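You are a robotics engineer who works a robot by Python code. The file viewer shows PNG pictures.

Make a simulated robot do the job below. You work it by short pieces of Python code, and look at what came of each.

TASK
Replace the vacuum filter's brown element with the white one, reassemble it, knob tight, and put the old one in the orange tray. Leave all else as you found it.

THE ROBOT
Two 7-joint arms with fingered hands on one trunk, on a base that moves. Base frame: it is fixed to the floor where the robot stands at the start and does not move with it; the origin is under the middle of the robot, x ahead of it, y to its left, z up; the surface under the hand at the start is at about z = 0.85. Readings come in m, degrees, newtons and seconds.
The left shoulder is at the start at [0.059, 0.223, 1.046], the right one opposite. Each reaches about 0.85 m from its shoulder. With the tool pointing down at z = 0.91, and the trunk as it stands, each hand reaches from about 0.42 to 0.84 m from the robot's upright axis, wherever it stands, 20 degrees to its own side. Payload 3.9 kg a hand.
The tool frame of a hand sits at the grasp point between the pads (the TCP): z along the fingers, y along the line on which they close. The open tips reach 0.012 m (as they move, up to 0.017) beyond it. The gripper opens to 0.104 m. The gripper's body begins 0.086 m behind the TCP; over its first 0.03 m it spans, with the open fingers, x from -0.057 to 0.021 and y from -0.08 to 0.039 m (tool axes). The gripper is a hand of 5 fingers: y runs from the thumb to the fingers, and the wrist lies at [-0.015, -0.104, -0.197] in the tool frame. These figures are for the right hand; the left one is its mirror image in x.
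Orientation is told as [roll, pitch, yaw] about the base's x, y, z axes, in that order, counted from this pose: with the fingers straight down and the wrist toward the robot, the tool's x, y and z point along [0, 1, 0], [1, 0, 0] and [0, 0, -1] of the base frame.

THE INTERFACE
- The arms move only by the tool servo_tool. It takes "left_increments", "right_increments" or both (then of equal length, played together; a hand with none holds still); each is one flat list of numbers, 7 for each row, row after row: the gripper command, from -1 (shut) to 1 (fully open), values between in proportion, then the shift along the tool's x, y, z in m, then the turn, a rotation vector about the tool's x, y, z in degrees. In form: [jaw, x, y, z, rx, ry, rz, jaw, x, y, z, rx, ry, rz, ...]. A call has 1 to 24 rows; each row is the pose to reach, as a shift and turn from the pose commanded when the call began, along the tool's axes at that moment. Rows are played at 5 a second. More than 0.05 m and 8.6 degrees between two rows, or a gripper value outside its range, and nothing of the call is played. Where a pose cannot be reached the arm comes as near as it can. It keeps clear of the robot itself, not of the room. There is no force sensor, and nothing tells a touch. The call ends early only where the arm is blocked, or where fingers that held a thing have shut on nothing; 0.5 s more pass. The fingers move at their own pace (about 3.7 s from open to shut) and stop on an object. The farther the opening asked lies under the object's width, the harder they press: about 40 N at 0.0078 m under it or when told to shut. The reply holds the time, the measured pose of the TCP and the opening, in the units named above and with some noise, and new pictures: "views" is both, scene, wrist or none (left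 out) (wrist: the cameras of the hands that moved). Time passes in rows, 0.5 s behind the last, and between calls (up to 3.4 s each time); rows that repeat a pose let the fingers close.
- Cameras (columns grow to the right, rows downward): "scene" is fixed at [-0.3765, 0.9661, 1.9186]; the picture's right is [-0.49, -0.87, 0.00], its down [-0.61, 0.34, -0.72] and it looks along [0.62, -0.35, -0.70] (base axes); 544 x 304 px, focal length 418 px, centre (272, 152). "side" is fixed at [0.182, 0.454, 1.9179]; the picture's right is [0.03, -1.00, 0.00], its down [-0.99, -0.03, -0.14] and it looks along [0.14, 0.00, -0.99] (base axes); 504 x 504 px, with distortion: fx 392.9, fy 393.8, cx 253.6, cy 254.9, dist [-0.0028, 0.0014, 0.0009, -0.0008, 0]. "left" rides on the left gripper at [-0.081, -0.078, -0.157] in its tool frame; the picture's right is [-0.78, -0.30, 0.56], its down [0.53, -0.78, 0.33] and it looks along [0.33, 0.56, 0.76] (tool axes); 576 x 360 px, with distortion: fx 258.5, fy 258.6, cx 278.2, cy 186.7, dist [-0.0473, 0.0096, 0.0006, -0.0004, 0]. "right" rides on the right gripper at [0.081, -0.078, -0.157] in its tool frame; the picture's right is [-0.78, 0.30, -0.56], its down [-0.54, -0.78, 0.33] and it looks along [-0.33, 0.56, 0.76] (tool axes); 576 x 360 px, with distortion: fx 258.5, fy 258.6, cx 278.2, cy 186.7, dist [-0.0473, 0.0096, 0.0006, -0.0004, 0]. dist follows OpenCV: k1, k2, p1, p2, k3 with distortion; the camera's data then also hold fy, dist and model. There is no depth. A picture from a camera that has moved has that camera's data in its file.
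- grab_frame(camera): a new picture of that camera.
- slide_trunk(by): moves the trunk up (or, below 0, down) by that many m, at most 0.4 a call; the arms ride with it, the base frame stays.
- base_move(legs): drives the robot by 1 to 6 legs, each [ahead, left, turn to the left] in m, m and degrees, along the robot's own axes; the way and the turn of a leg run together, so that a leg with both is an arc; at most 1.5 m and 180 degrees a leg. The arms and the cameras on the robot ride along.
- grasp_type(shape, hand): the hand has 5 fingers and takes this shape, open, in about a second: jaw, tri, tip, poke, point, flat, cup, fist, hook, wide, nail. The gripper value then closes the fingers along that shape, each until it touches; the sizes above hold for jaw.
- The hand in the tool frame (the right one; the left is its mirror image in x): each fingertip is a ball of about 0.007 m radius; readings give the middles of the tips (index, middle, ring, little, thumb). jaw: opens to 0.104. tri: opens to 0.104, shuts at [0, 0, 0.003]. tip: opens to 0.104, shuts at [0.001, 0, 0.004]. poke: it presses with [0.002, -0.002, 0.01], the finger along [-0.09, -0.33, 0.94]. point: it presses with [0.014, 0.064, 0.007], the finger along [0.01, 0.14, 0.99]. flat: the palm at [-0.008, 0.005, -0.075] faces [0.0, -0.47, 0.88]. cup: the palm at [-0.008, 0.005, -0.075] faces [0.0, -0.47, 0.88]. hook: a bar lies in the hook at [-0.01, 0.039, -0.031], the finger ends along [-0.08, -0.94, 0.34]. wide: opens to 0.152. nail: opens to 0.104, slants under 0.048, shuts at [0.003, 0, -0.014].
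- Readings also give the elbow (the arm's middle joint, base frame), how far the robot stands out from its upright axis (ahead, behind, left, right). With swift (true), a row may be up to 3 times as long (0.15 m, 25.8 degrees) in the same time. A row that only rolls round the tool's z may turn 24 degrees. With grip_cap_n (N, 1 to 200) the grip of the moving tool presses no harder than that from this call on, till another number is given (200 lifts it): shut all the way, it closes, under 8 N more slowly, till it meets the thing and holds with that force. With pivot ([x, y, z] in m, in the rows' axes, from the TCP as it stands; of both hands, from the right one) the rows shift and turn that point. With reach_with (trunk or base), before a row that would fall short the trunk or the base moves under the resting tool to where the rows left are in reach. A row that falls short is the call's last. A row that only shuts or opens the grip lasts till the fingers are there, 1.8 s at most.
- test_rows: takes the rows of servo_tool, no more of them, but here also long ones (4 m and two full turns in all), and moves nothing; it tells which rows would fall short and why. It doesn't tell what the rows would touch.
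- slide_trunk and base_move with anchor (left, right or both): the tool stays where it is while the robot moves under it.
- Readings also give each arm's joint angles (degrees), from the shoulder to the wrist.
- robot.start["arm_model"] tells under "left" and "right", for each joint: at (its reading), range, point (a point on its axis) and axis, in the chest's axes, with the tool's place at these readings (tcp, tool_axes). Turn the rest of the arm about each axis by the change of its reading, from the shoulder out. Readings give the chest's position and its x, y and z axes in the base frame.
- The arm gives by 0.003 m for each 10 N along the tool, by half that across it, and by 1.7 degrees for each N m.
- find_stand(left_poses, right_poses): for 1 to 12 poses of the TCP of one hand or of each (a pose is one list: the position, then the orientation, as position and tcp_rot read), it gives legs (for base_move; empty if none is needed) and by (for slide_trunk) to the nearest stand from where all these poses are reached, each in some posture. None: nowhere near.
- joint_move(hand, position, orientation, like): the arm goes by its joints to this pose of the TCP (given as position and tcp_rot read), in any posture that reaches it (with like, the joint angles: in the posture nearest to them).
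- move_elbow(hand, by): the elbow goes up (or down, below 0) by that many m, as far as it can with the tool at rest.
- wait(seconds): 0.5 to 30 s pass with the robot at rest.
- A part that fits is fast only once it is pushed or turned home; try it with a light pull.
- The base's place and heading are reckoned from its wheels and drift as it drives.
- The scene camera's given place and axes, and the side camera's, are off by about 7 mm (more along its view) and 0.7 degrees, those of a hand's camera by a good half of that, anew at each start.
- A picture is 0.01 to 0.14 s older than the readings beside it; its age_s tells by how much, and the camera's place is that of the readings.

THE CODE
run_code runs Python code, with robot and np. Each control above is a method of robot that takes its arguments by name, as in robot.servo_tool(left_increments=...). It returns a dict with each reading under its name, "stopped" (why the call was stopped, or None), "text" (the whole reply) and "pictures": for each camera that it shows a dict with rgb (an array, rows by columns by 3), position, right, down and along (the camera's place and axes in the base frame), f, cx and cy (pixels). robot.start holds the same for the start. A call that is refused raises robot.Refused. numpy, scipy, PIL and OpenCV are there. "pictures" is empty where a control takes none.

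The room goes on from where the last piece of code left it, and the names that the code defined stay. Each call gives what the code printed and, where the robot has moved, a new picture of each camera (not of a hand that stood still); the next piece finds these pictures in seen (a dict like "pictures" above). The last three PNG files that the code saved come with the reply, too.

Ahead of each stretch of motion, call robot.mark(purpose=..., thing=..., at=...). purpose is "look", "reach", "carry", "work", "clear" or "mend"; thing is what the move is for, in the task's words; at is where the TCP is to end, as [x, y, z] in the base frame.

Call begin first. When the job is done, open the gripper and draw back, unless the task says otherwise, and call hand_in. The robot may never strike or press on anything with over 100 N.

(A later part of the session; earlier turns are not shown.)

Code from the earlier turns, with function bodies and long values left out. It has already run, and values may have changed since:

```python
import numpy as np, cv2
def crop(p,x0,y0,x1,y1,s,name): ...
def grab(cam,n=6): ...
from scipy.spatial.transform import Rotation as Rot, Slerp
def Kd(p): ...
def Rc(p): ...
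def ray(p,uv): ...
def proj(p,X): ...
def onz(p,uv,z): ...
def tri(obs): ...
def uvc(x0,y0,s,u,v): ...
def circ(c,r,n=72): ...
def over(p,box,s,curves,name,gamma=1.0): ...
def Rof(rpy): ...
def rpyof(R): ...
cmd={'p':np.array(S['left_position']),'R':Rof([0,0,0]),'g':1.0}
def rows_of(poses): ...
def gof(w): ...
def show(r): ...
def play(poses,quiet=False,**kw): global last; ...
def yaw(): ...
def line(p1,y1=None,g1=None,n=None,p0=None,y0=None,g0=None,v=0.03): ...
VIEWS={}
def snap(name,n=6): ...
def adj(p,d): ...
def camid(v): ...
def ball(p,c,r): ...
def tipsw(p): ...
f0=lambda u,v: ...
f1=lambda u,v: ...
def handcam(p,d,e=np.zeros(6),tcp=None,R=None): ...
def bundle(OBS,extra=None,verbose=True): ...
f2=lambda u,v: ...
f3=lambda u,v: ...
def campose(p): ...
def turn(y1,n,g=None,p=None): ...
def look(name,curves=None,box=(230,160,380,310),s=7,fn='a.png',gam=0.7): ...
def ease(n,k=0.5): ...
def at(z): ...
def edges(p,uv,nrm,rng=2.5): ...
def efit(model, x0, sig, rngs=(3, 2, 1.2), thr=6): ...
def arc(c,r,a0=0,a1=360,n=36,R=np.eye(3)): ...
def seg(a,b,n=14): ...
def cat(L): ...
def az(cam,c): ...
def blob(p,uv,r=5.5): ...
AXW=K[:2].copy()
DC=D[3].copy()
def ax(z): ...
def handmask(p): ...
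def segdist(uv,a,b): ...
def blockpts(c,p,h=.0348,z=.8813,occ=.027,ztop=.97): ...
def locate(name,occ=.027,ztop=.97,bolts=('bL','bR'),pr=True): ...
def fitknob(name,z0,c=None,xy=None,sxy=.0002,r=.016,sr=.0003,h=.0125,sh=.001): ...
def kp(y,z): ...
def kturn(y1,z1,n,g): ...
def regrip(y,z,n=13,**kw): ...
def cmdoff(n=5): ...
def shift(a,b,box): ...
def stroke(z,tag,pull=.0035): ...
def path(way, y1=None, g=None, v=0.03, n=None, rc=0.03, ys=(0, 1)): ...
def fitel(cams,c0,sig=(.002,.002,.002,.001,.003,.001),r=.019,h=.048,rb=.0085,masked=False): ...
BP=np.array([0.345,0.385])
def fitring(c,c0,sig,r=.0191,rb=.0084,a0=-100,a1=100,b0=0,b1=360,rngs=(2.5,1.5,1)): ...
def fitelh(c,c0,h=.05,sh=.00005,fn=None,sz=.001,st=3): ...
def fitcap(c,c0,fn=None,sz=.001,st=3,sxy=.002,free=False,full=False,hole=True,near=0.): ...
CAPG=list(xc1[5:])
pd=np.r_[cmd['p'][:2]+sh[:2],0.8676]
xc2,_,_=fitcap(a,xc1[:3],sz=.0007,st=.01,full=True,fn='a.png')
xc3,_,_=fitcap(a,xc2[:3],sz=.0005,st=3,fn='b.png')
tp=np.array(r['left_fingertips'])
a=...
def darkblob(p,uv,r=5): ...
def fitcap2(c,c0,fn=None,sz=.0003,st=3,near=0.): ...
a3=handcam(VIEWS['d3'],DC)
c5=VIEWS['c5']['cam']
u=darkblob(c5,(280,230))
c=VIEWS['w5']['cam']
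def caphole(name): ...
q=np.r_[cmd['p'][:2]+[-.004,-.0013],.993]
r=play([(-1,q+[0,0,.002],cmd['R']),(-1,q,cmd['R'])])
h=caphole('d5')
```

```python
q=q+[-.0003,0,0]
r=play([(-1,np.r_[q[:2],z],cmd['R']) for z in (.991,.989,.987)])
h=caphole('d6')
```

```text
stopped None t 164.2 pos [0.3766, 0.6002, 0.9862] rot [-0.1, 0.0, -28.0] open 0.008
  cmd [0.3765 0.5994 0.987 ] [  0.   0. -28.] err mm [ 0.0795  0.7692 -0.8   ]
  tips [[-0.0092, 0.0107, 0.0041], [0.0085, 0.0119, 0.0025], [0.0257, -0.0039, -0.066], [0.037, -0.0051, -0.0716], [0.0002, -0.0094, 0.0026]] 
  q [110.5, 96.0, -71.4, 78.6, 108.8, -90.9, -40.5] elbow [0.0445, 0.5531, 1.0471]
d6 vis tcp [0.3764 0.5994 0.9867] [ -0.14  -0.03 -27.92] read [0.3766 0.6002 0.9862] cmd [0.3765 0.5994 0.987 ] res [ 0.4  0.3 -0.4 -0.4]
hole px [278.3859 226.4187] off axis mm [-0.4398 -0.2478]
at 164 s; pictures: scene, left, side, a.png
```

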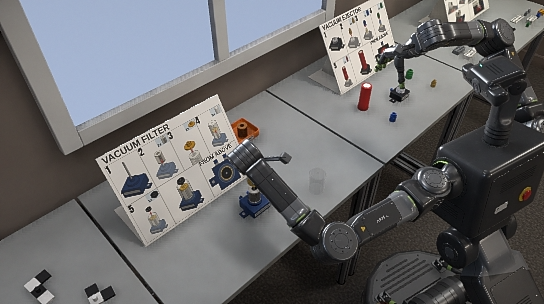

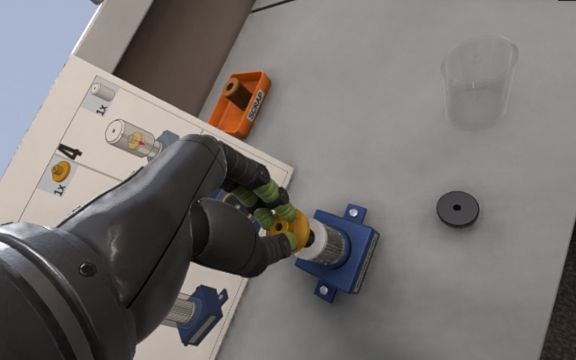

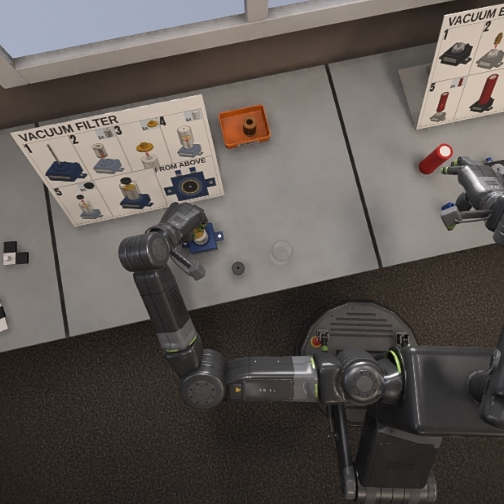

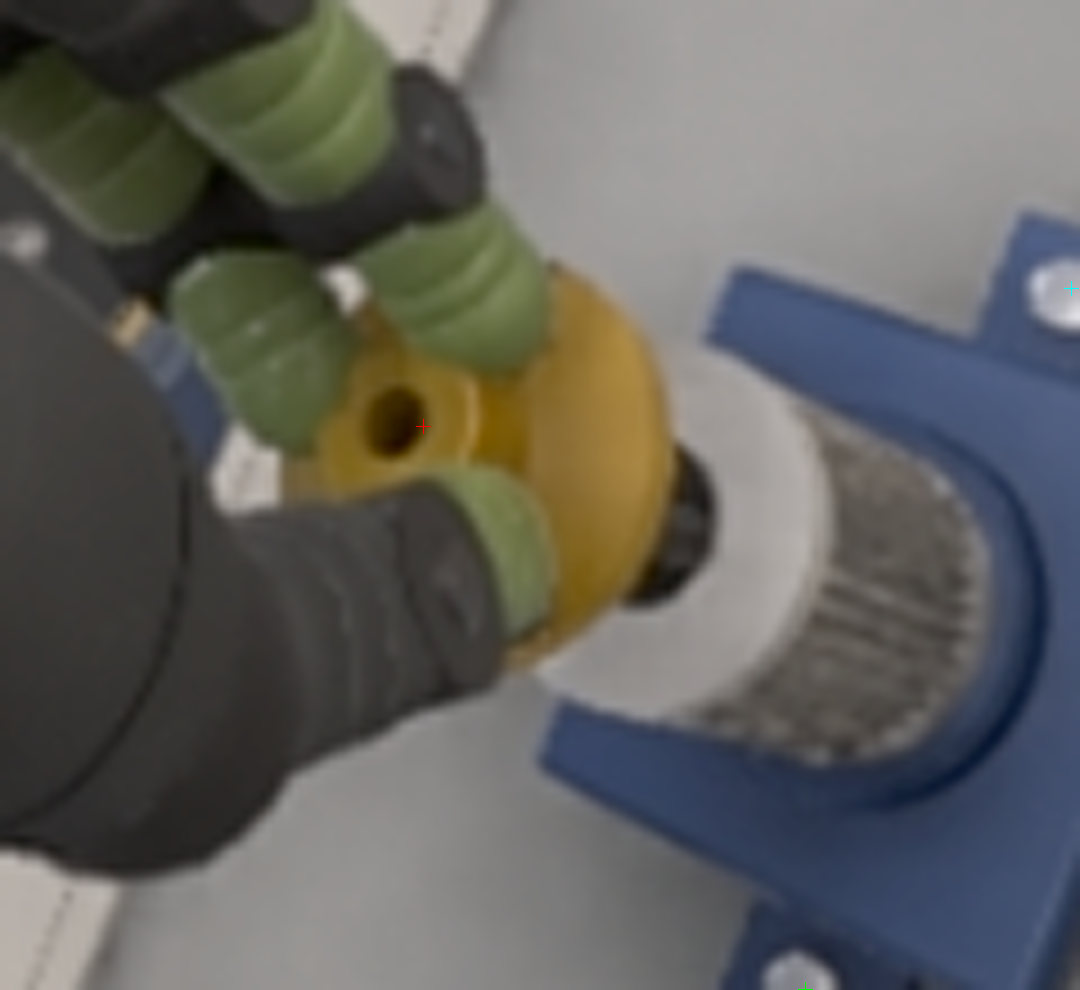

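```python
r=play(path([np.r_[q[:2]+[.0003,0],.9548]],n=6))
look('d7',box=(235,180,355,290),s=9); c=locate('d7')
```

```text
stopped None t 165.6 pos [0.3766, 0.5997, 0.9567] rot [-0.2, 0.1, -28.0] open 0.01
  cmd [0.3768 0.5994 0.9548] [  0.   0. -28.] err mm [-0.2205  0.2692  1.9   ]
  tips [[-0.0092, 0.0107, 0.0041], [0.009, 0.0132, 0.0029], [0.0257, -0.0039, -0.066], [0.037, -0.0051, -0.0716], [0.0001, -0.0096, 0.0017]] 
  q [107.6, 98.5, -75.1, 80.8, 111.1, -85.2, -42.7] elbow [0.0331, 0.5487, 1.0454]
d7 vis tcp [0.3763 0.5998 0.9568] [ -0.25   0.06 -27.86] read [0.3766 0.5997 0.9567] cmd [0.3768 0.5994 0.9548] res [ 0.7  0.4 -0.7 -0.4]
at 166 s; pictures: scene, left, side, a.png
```

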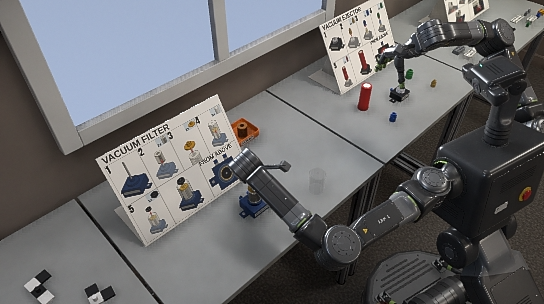

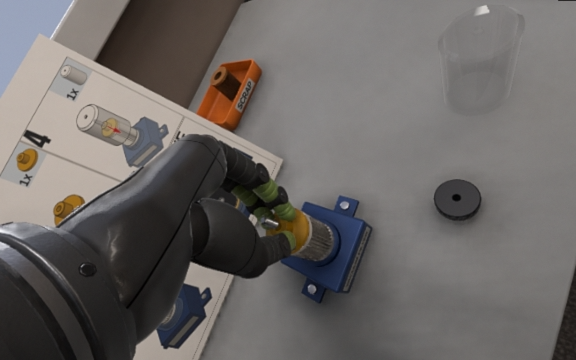

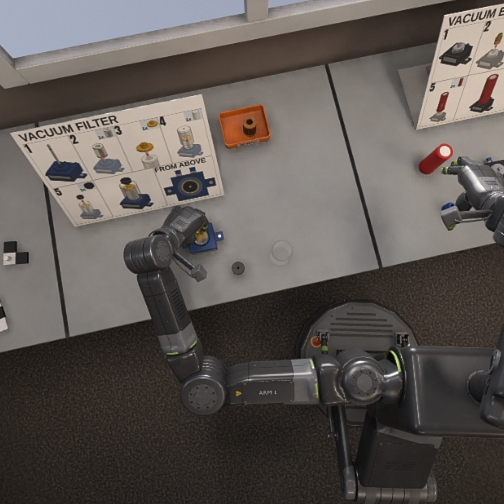

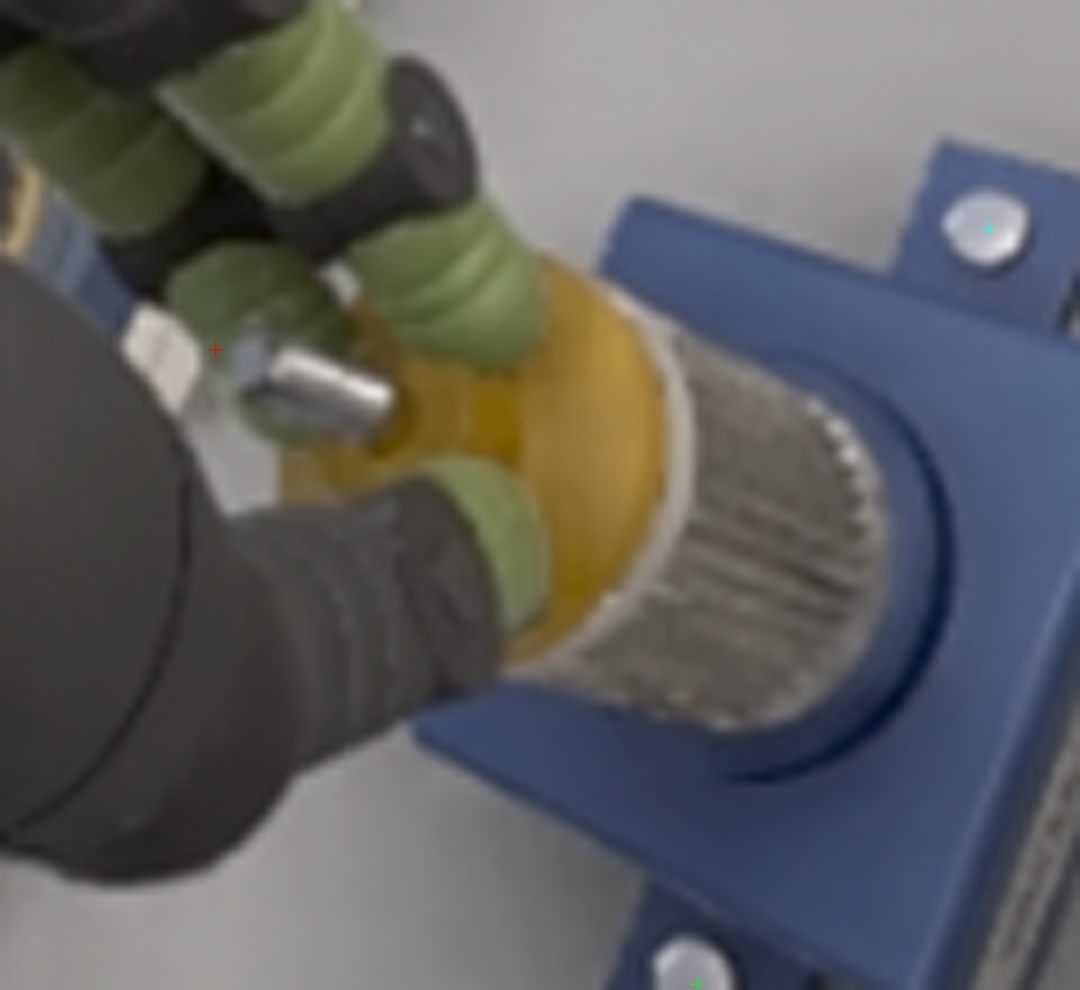

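```python
robot.mark(purpose='clear',thing='yellow cap',at=list(ax(1.0)))
r=play([(gof(.036),cmd['p'],cmd['R'])],quiet=True)
look('d8',box=(235,180,355,290),s=8,fn='c.png'); c=locate('d8')
fitcap(c,ax(.9442),sz=.002,sxy=.0002,st=.01,hole=False,near=.0035); fitcap(VIEWS['c1']['cam'],ax(.9442),sz=.002,sxy=.0002,st=.01,hole=False,near=.0035)
robot.mark(purpose='reach',thing='bowl',at=[BP[0],BP[1],0.914])
p0=cmd['p']
r=play(path([[p0[0],p0[1],1.03],[BP[0],BP[1],1.01],[BP[0],BP[1],0.914]],y1=-20,g=gof(.074),rc=[.035,.05],n=15))
a=look('f1',box=(200,140,400,330),s=5)
```

```text
d8 vis tcp [0.375  0.6001 0.9562] [ -0.04  -0.02 -27.77] read [0.3758 0.5994 0.957 ] cmd [0.3768 0.5994 0.9548] res [ 0.7  0.2 -0.7 -0.1]
disc [0.3794 0.5993 0.9445] tilt [ 0. -0.] geo [0.0109 0.0194 0.0077 0.003 ] (60, 0.11) | top-axis [-0.34  0.42] bot-axis [-0.34  0.42] disc in tool [ 1.4   4.23 11.71]
disc [0.3778 0.5986 0.9472] tilt [ 0. -0.] geo [0.0109 0.0194 0.0077 0.003 ] (67, 0.19) | top-axis [-2.02 -0.31] bot-axis [-2.02 -0.31] disc in tool [-0.34 -1.7  24.44]
stopped None t 170.8 pos [0.3444, 0.3872, 0.9136] rot [-0.2, -0.3, -20.1] open 0.0729
  cmd [0.345 0.385 0.914] [  0.   0. -20.] err mm [-0.6  2.2 -0.4]
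  tips [[-0.0083, 0.0439, 0.0038], [0.0084, 0.0441, 0.0038], [0.0251, -0.0073, -0.0549], [0.0361, -0.009, -0.0607], [0.0004, -0.0448, 0.0027]] 
  q [107.1, 108.4, -79.7, 132.2, 96.8, -66.9, 5.2] elbow [-0.0273, 0.5418, 1.0342]
at 171 s; pictures: scene, left, side, c.png, a.png
```

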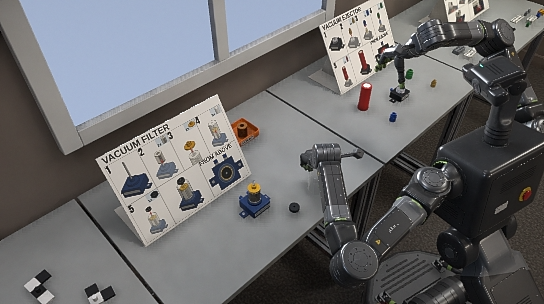

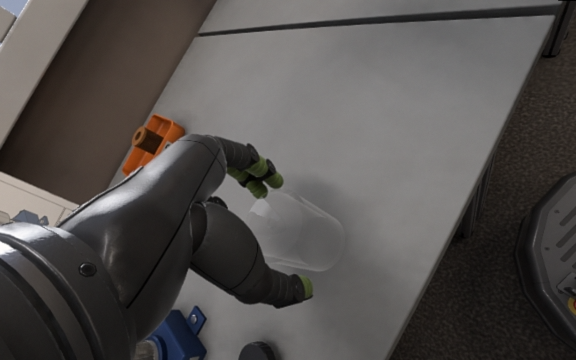

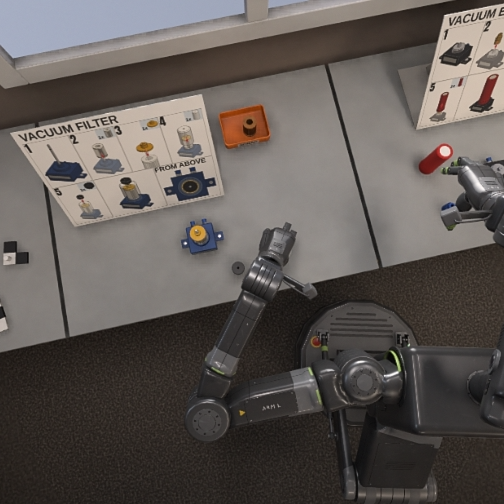

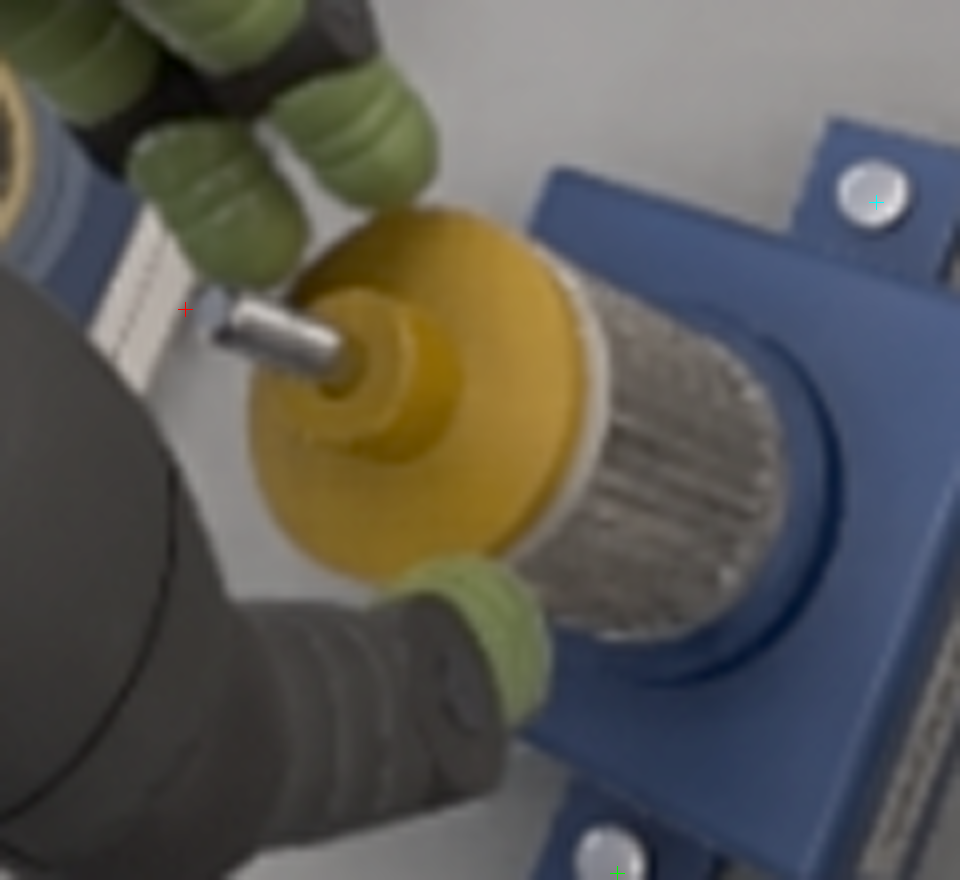

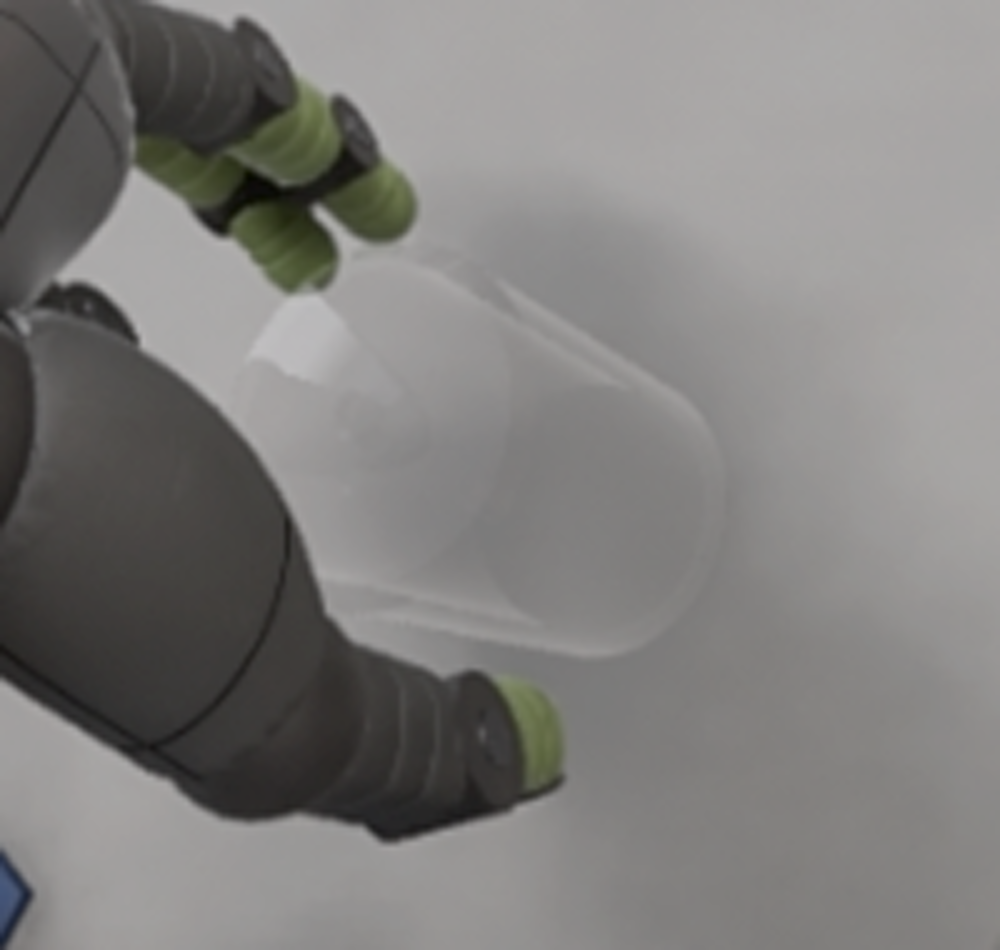

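```python
pf=cmd['p']+[0,-.0028,0]
r=play([(gof(.066),pf,cmd['R']),(-1,pf,cmd['R'])],grip_cap_n=15)
a=look('f2',box=(200,140,400,330),s=6,fn='c.png')
def fitbowl(c,c0,fn=None,sz=.0002,st=2,free=False):
    # x: centre of the lower rim, tilt, radius, height of the shoulder
    c=dict(c); c['mask']=handmask(c); a=az(c,np.array(c0))
    def geo(x):
        R=Rot.from_rotvec([x[3],x[4],0]).as_matrix(); return R,x[:3]+R@[0,0,x[6]]
    def model(x):
        R,t=geo(x); d=np.linalg.norm((np.array(c['position'])-x[:3])[:2]); w=np.degrees(np.arccos(x[5]/d))
        L=[arc(x[:3],x[5],a-55,a+w,36,R)]
        e=R@np.array([np.cos(np.radians(a+w)),np.sin(np.radians(a+w)),0])*x[5]
        L+=[seg(x[:3]+e,x[:3]+e+R@[0,0,.055],20)]
        return [(c,c)+cat(L)]
    x,q=efit(model,[*c0,0,0,BR,.076],[.002,.002,sz,np.radians(st),np.radians(st),.001 if free else .00001,.00001],rngs=(2.1,1.2,.8),thr=1.5); R,t=geo(x)
    print('rim',x[:3],'tilt',np.degrees(x[3:5]).round(2),'r',x[5].round(4),q,'| top-axis',((t[:2]-AXW)*1000).round(2),'bot-axis',((x[:2]-AXW)*1000).round(2),'rim in tool',(c['Rt'].T@(x[:3]-c['tt'])*1000).round(2),'top in tool',(c['Rt'].T@(t-c['tt'])*1000).round(2))
    if fn: over(c,(235,180,355,290),9,[arc(x[:3],x[5],0,359.9,60,R)[0],arc(t,x[5],0,359.9,60,R)[0],arc(x[:3]+R@[0,0,.0805],.0035,0,359.9,60,R)[0]],fn,1)
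    return x,t
BR=.0275
c4=handcam(VIEWS['b4'],DC); x,_=fitbowl(c4,c4['tt']+[.0008,0,-.0625],st=.01,sz=.00002,free=True,fn='b.png'); BR=x[5]
x,_=fitbowl(a,a['tt']+[.0008,0,-.0625],st=.01,sz=.00002,fn='a.png')
```

```text
stopped None t 172.9 pos [0.3444, 0.3827, 0.9138] rot [-0.2, -0.3, -20.1] open 0.0473
  cmd [0.345  0.3822 0.914 ] [  0.   0. -20.] err mm [-0.6  0.5 -0.2]
  tips [[-0.0089, 0.0306, 0.0048], [0.0079, 0.031, 0.0041], [0.0249, -0.0082, -0.0614], [0.0359, -0.008, -0.066], [0.0, -0.0319, 0.0028]] 
  q [107.0, 108.1, -79.4, 132.7, 96.5, -66.9, 6.0] elbow [-0.0216, 0.5409, 1.0397]
rim [0.3457 0.3845 0.8512] tilt [0. 0.] r 0.0276 (56, 0.06) | top-axis [ -34.09 -214.4 ] bot-axis [ -34.09 -214.4 ] rim in tool [ 0.94  0.89 62.5 ] top in tool [  0.68   0.76 -13.5 ]
rim [0.3444 0.3836 0.8513] tilt [-0. -0.] r 0.0276 (50, 0.1) | top-axis [ -35.34 -215.26] bot-axis [ -35.34 -215.26] rim in tool [ 1.12 -0.62 62.49] top in tool [  0.86  -0.22 -13.5 ]
at 173 s; pictures: scene, left, side, c.png, b.png, a.png
```

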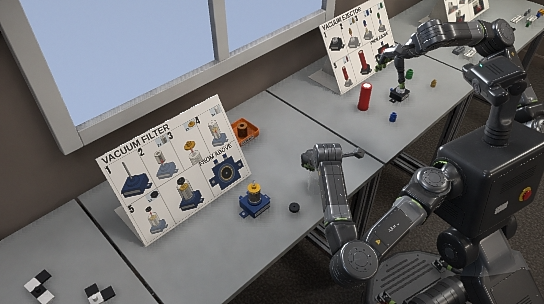

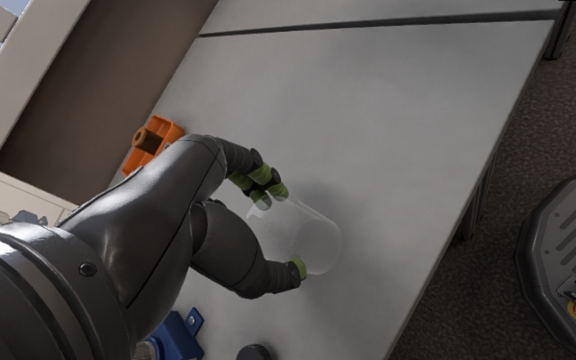

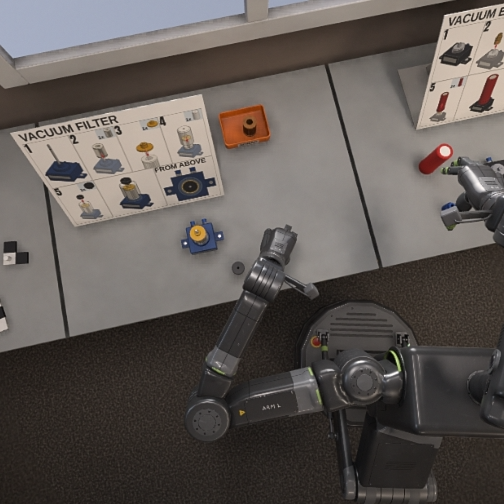

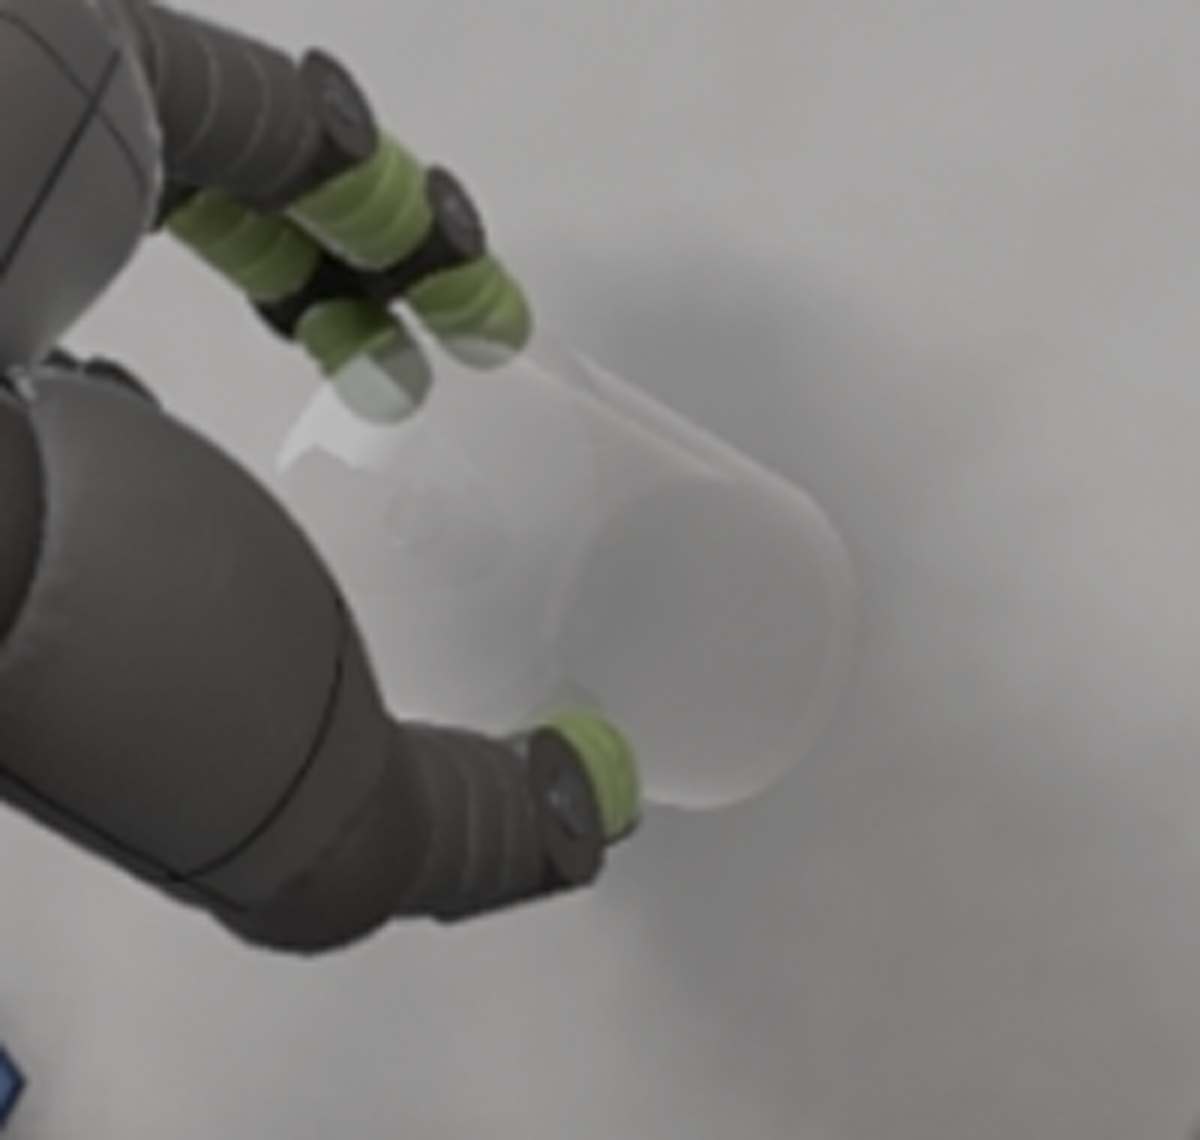

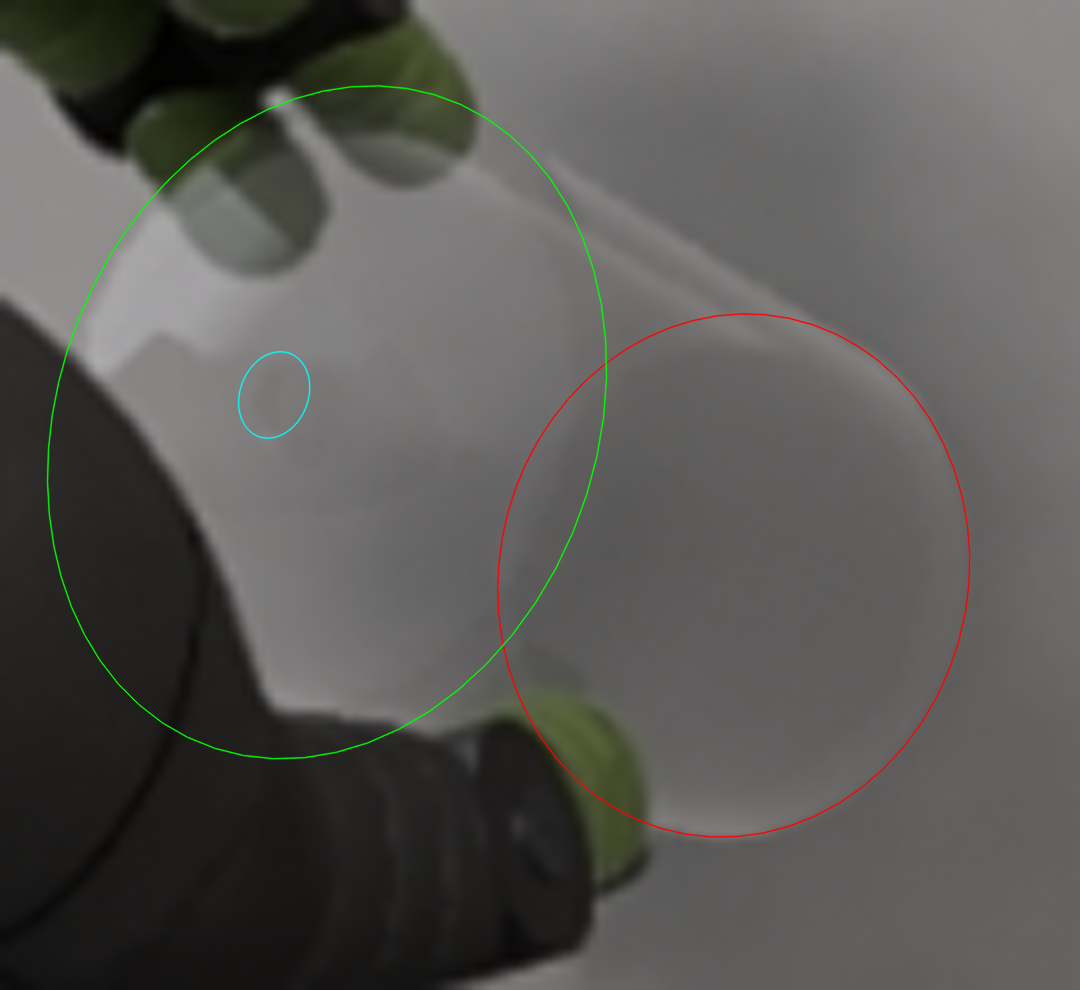

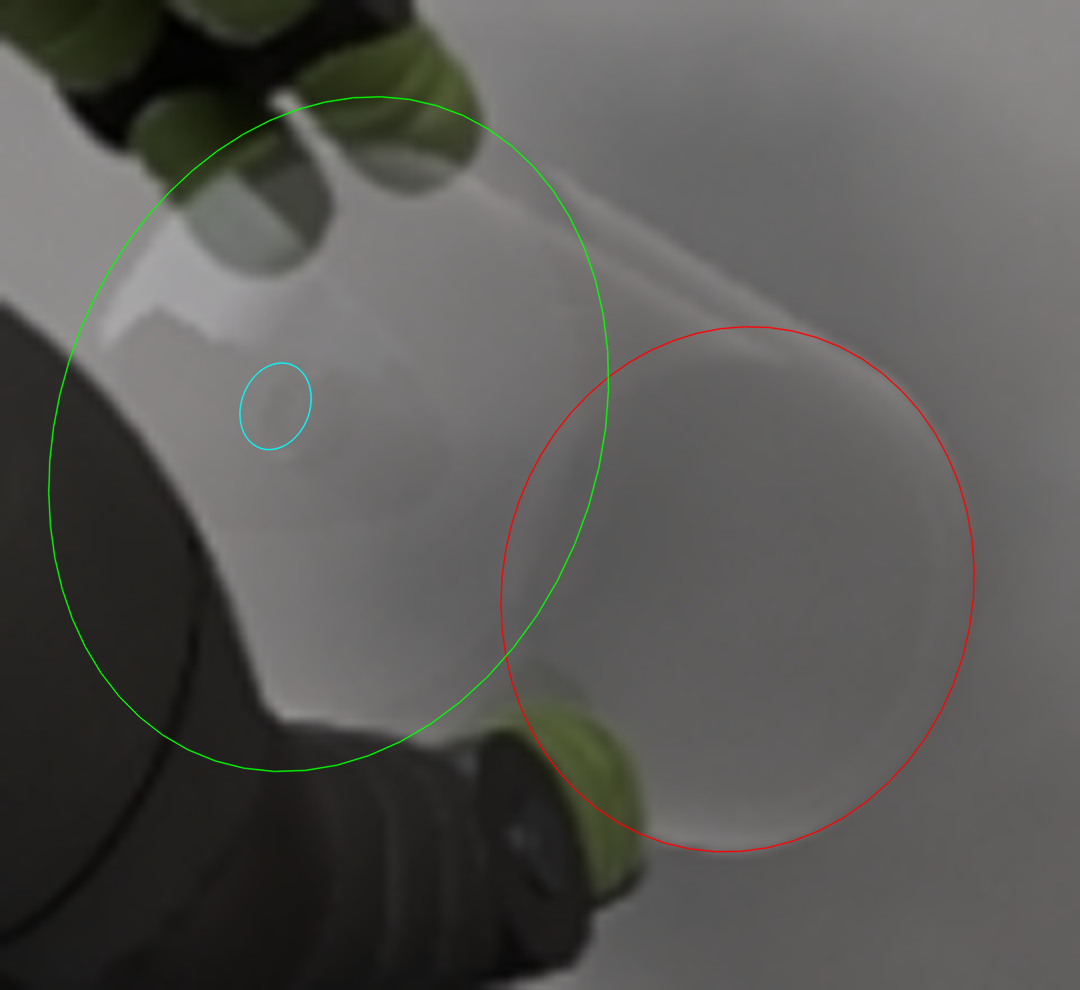

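```python
q=ax(1.018)+[.0003,-.0015,0]
robot.mark(purpose='carry',thing='bowl',at=list(ax(.944)))
r=play(path([[pf[0],pf[1],1.05],np.r_[q[:2],1.09],q],rc=[.08,.035],n=18))
a=look('f3',box=(200,140,400,330),s=5,fn='b.png'); c=locate('f3')
x,t=fitbowl(c,c['tt']+[0,.001,-.0625],st=1.5,sz=.00002,fn='a.png')
```

```text
stopped None t 177.0 pos [0.3793, 0.599, 1.0189] rot [0.1, 0.1, -20.1] open 0.0467
  cmd [0.3801 0.5974 1.018 ] [  0.   0. -20.] err mm [-0.7731  1.5878  0.9   ]
  tips [[-0.0089, 0.0306, 0.0048], [0.0079, 0.031, 0.0041], [0.0249, -0.0049, -0.0647], [0.0371, -0.0058, -0.0702], [-0.0011, -0.0328, 0.0033]] 
  q [103.5, 94.8, -58.8, 79.8, 103.9, -92.6, -30.4] elbow [0.0499, 0.5538, 1.0562]
f3 vis tcp [0.3794 0.5987 1.0188] [  0.06   0.07 -19.97] read [0.3793 0.599  1.0189] cmd [0.3801 0.5974 1.018 ] res [ 0.7  0.4 -0.7 -0.4]
rim [0.377  0.5985 0.9563] tilt [-2.56 10.88] r 0.0276 (48, 0.1) | top-axis [11.57  2.97] bot-axis [-2.76 -0.4 ] rim in tool [-1.09 -2.05 62.5 ] top in tool [  7.05  10.18 -12.06]
at 177 s; pictures: scene, left, side, b.png, a.png
```

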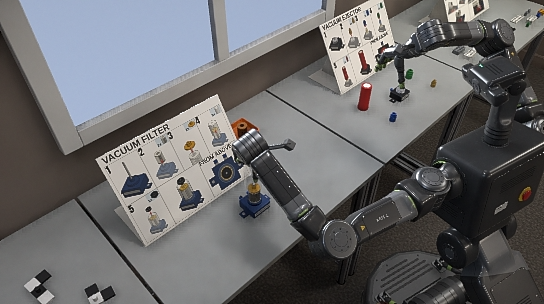

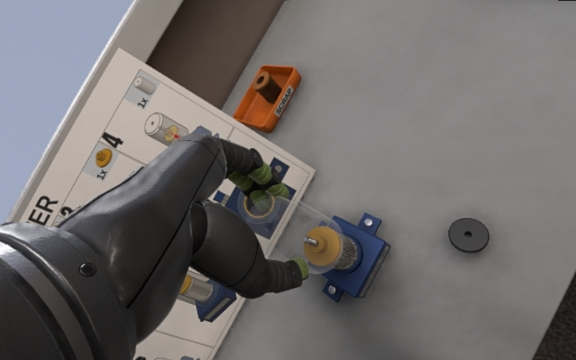

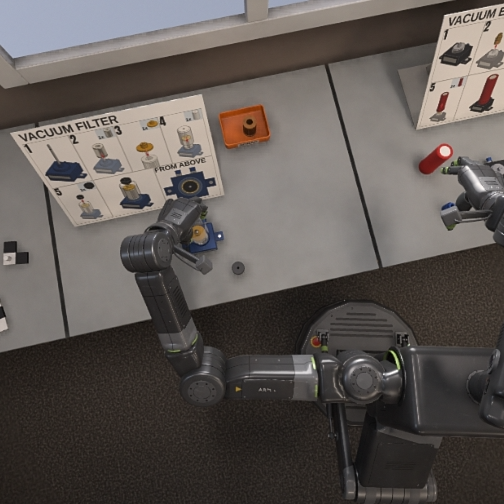

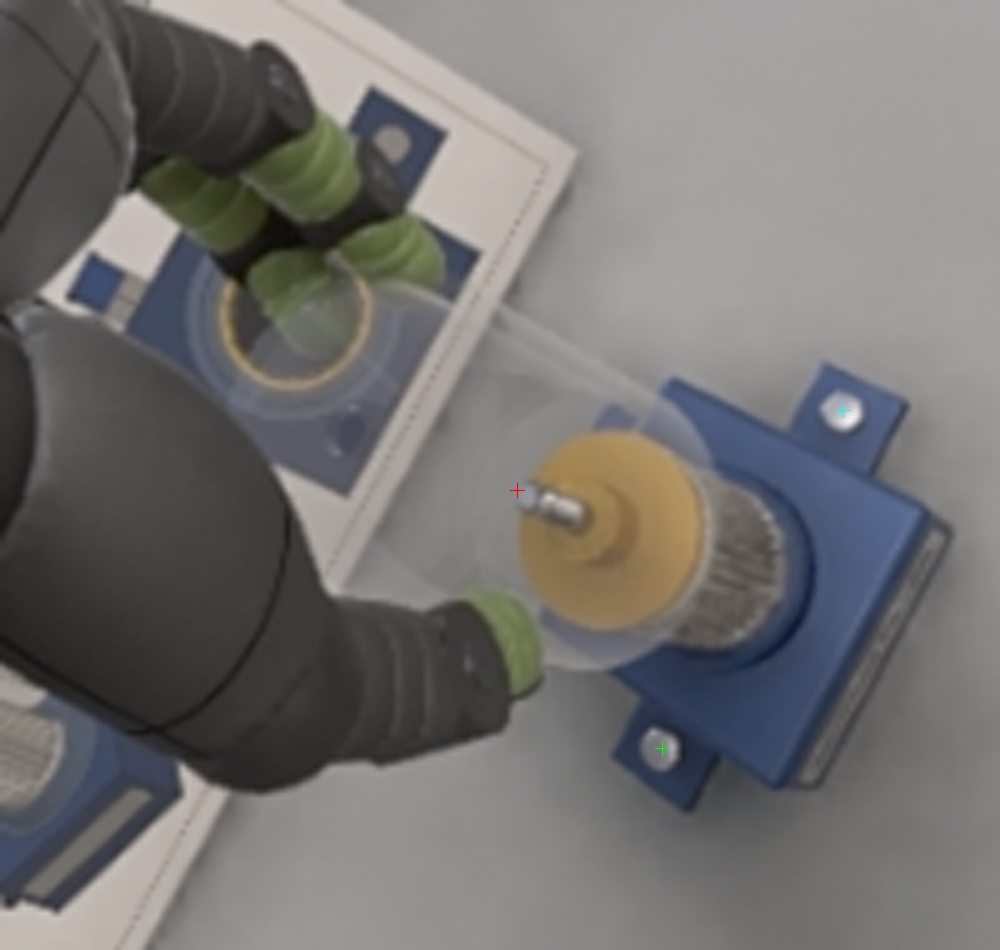

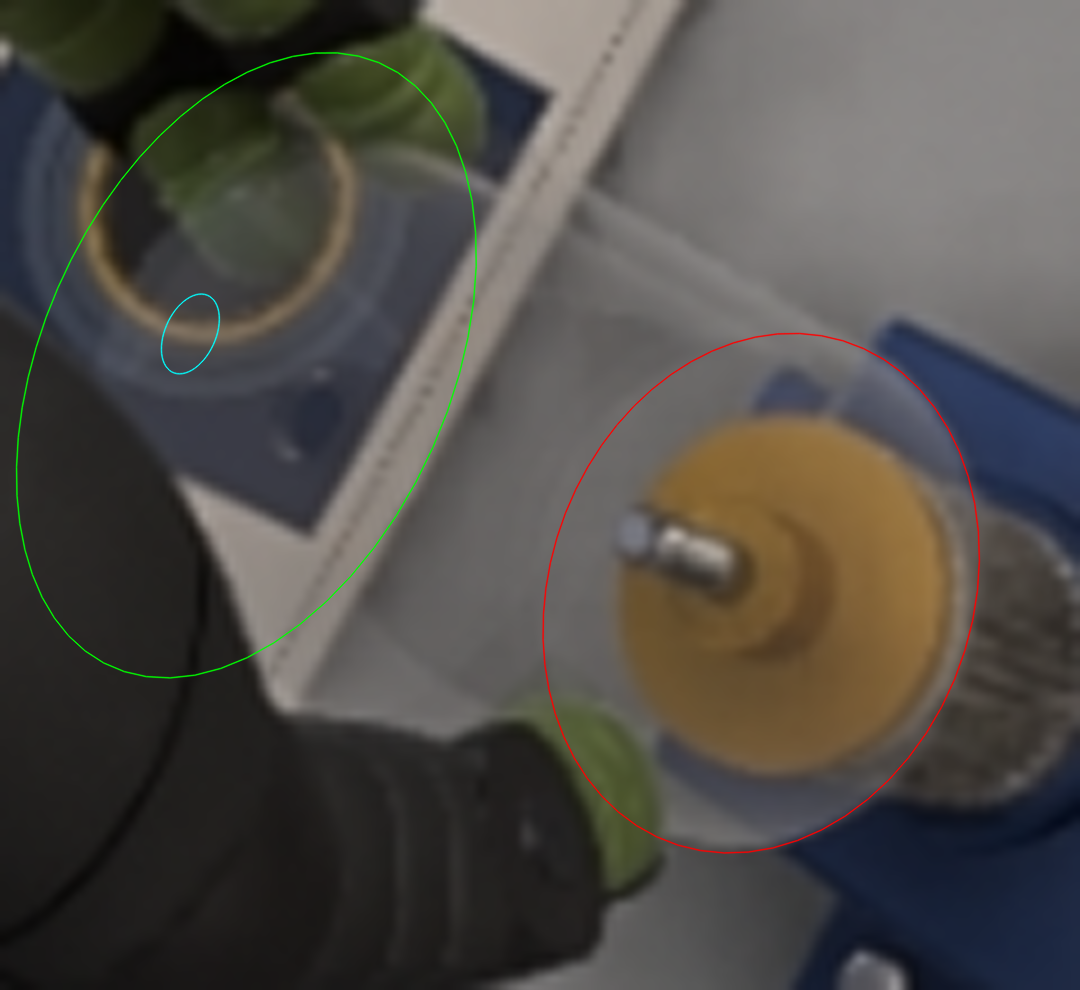

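```python
def bowlover(c,fn,dx=(0,0)):
    T=lambda v:c['tt']+c['Rt']@(np.array(v)/1000)
    R=c['Rt']
    over(c,(235,180,355,290),9,[arc(T([1.12+dx[0],-.62+dx[1],62.5]),BR,0,359.9,60,R)[0],arc(T([.86+dx[0],-.22+dx[1],-16.5]),.0033,0,359.9,60,R)[0],arc(T([.86+dx[0],-.22+dx[1],-12]),.0033,0,359.9,60,R)[0],arc(T([.86+dx[0],-.22+dx[1],-16.5]),.0235,0,359.9,60,R)[0]],fn,.7)
bowlover(c,'a.png')
x,t=fitbowl(c,c['tt']+[0,.001,-.0625],st=.001,sz=.00002)
for dz in (.013,.0143,.0155): print(dz,(onz(c,uvc(235,180,9,310,418),c['tt'][2]+dz)[:2]-AXW)*1000)
cb=VIEWS['b2']['cam']; bowlover(cb,'b.png',(-.2,1.3))
cb=VIEWS['b3']['cam']; bowlover(cb,'c.png',(-.2,1.3))
```

```text
rim [0.3786 0.5989 0.9563] tilt [-0. -0.] r 0.0276 (45, 0.11) | top-axis [-1.17 -0.02] bot-axis [-1.17 -0.02] rim in tool [-0.18 -0.68 62.5 ] top in tool [ -0.1   -0.78 -13.5 ]
0.013 [-0.1213  0.6861]
0.0143 [-1.0527  0.2509]
0.0155 [-1.9125 -0.1508]
at 177 s; pictures: a.png, b.png, c.png
```

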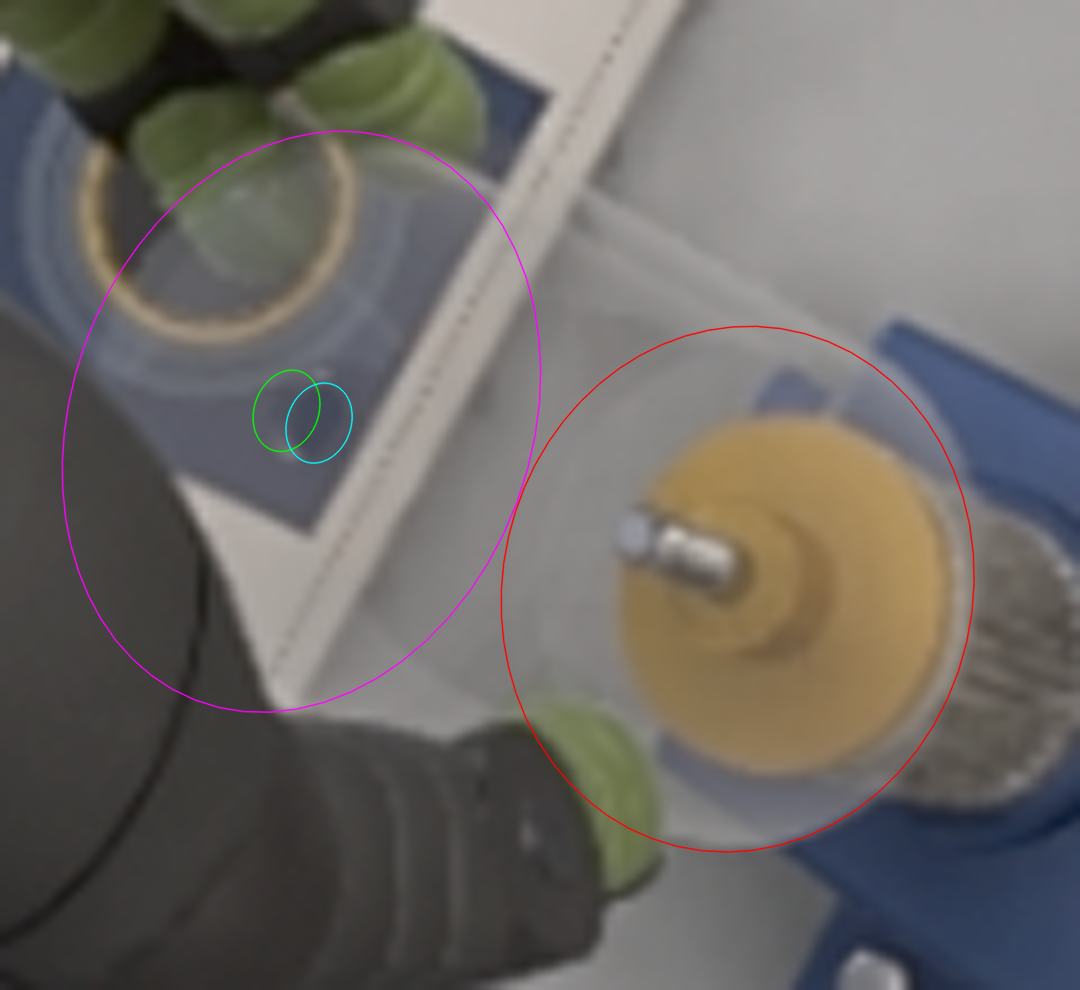

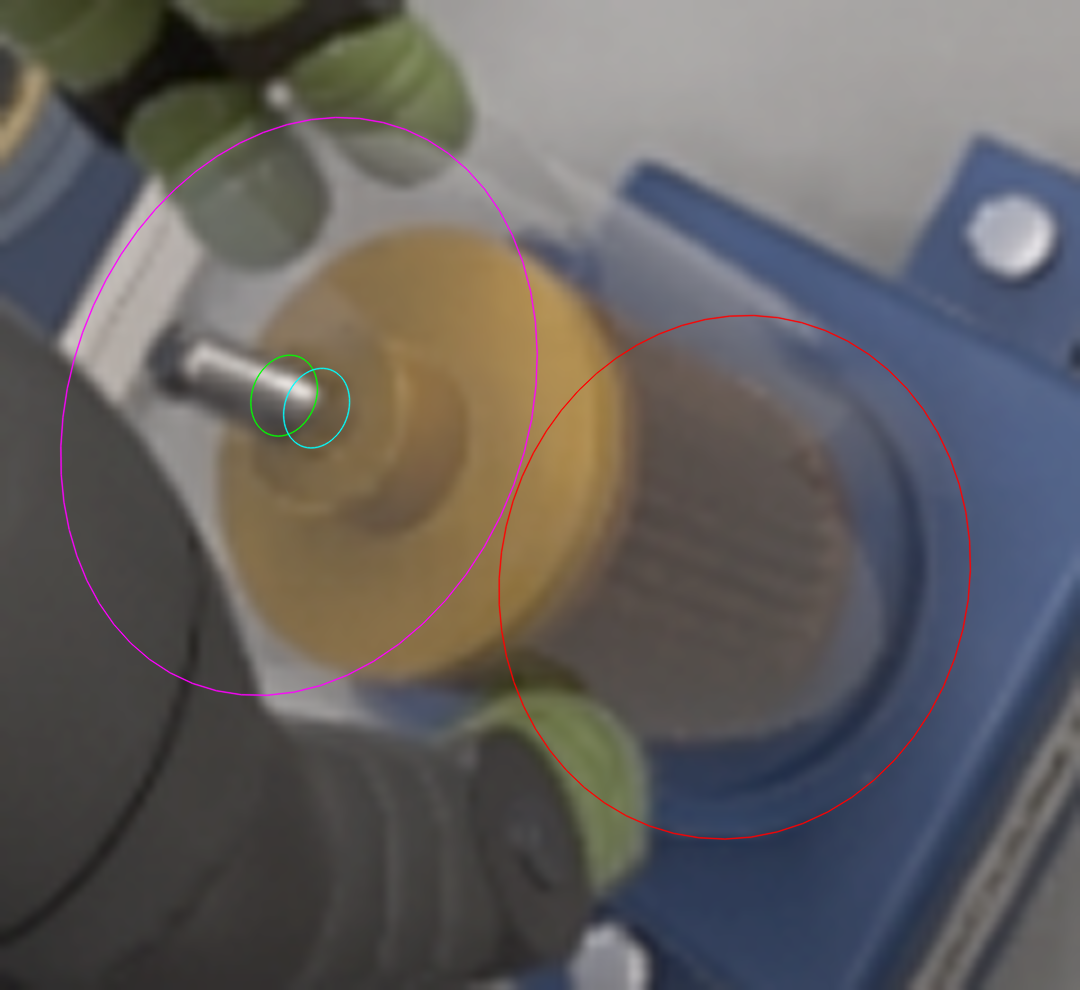

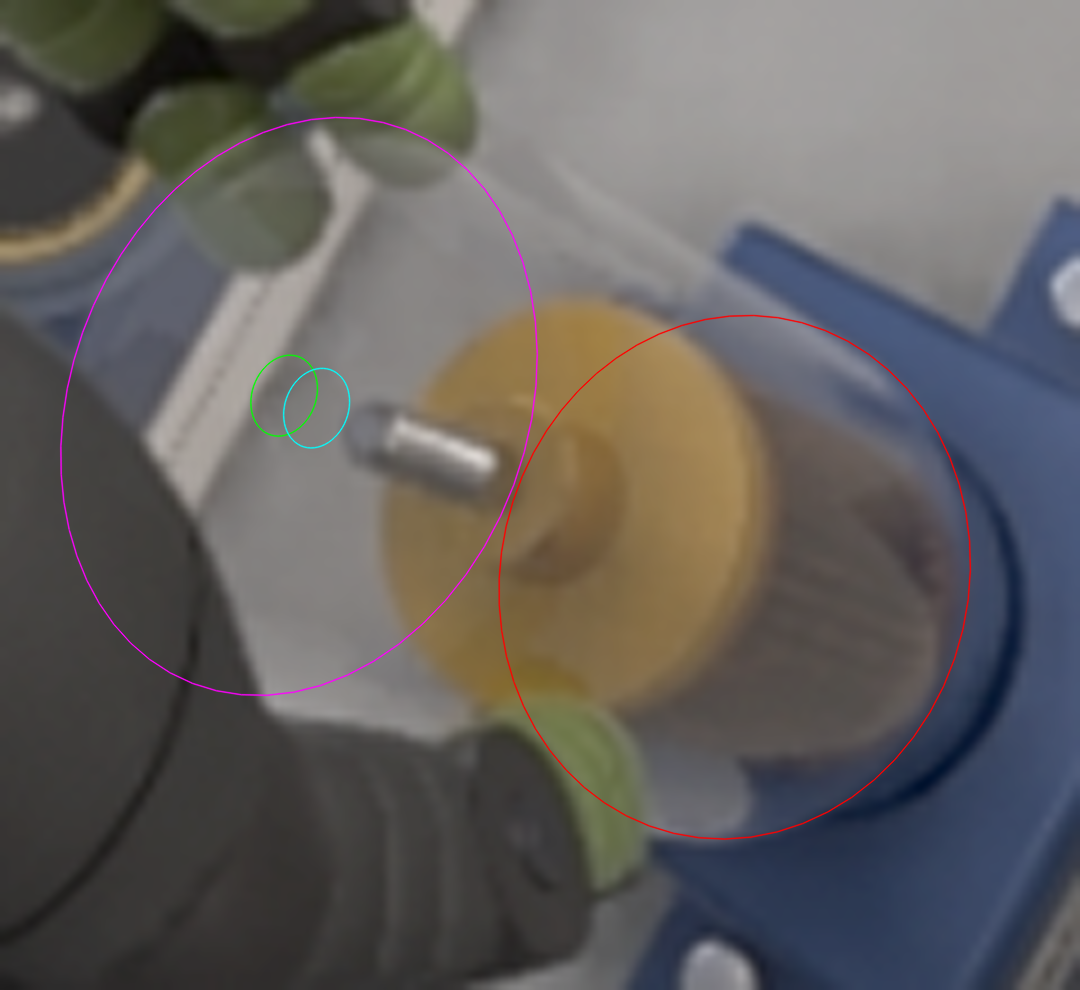

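```python
q=np.r_[q[:2]+[.001,.0006],.967]
r=play(path([q],n=6))
a=look('f4',box=(200,140,400,330),s=5,fn='b.png'); c=locate('f4')
bowlover(c,'a.png',(-1.,-.2))
x,t=fitbowl(c,c['tt']+[-.0007,.0002,-.0625],st=.001,sz=.00002)
print((onz(c,uvc(235,180,9,310,418),c['tt'][2]+.0143)[:2]-AXW)*1000)
```

```text
stopped None t 178.5 pos [0.3803, 0.5984, 0.9686] rot [0.1, 0.2, -20.1] open 0.0466
  cmd [0.3811 0.598  0.967 ] [  0.   0. -20.] err mm [-0.7731  0.3878  1.6   ]
  tips [[-0.0089, 0.0306, 0.0048], [0.0079, 0.031, 0.0041], [0.0249, -0.0049, -0.0647], [0.0371, -0.0058, -0.0702], [-0.0011, -0.0328, 0.0033]] 
  q [98.8, 99.6, -65.8, 84.2, 108.4, -81.8, -33.2] elbow [0.0257, 0.5481, 1.0521]
f4 vis tcp [0.3801 0.5985 0.9689] [  0.07   0.18 -20.  ] read [0.3803 0.5984 0.9686] cmd [0.3811 0.598  0.967 ] res [ 0.4  0.4 -0.5 -0.3]
rim [0.3796 0.5992 0.9064] tilt [-0. -0.] r 0.0276 (52, 0.1) | top-axis [-0.22  0.28] bot-axis [-0.22  0.28] rim in tool [ 0.38 -0.54 62.5 ] top in tool [  0.47  -0.78 -13.5 ]
[-0.2918  0.0023]
at 179 s; pictures: scene, left, side, b.png, a.png
```

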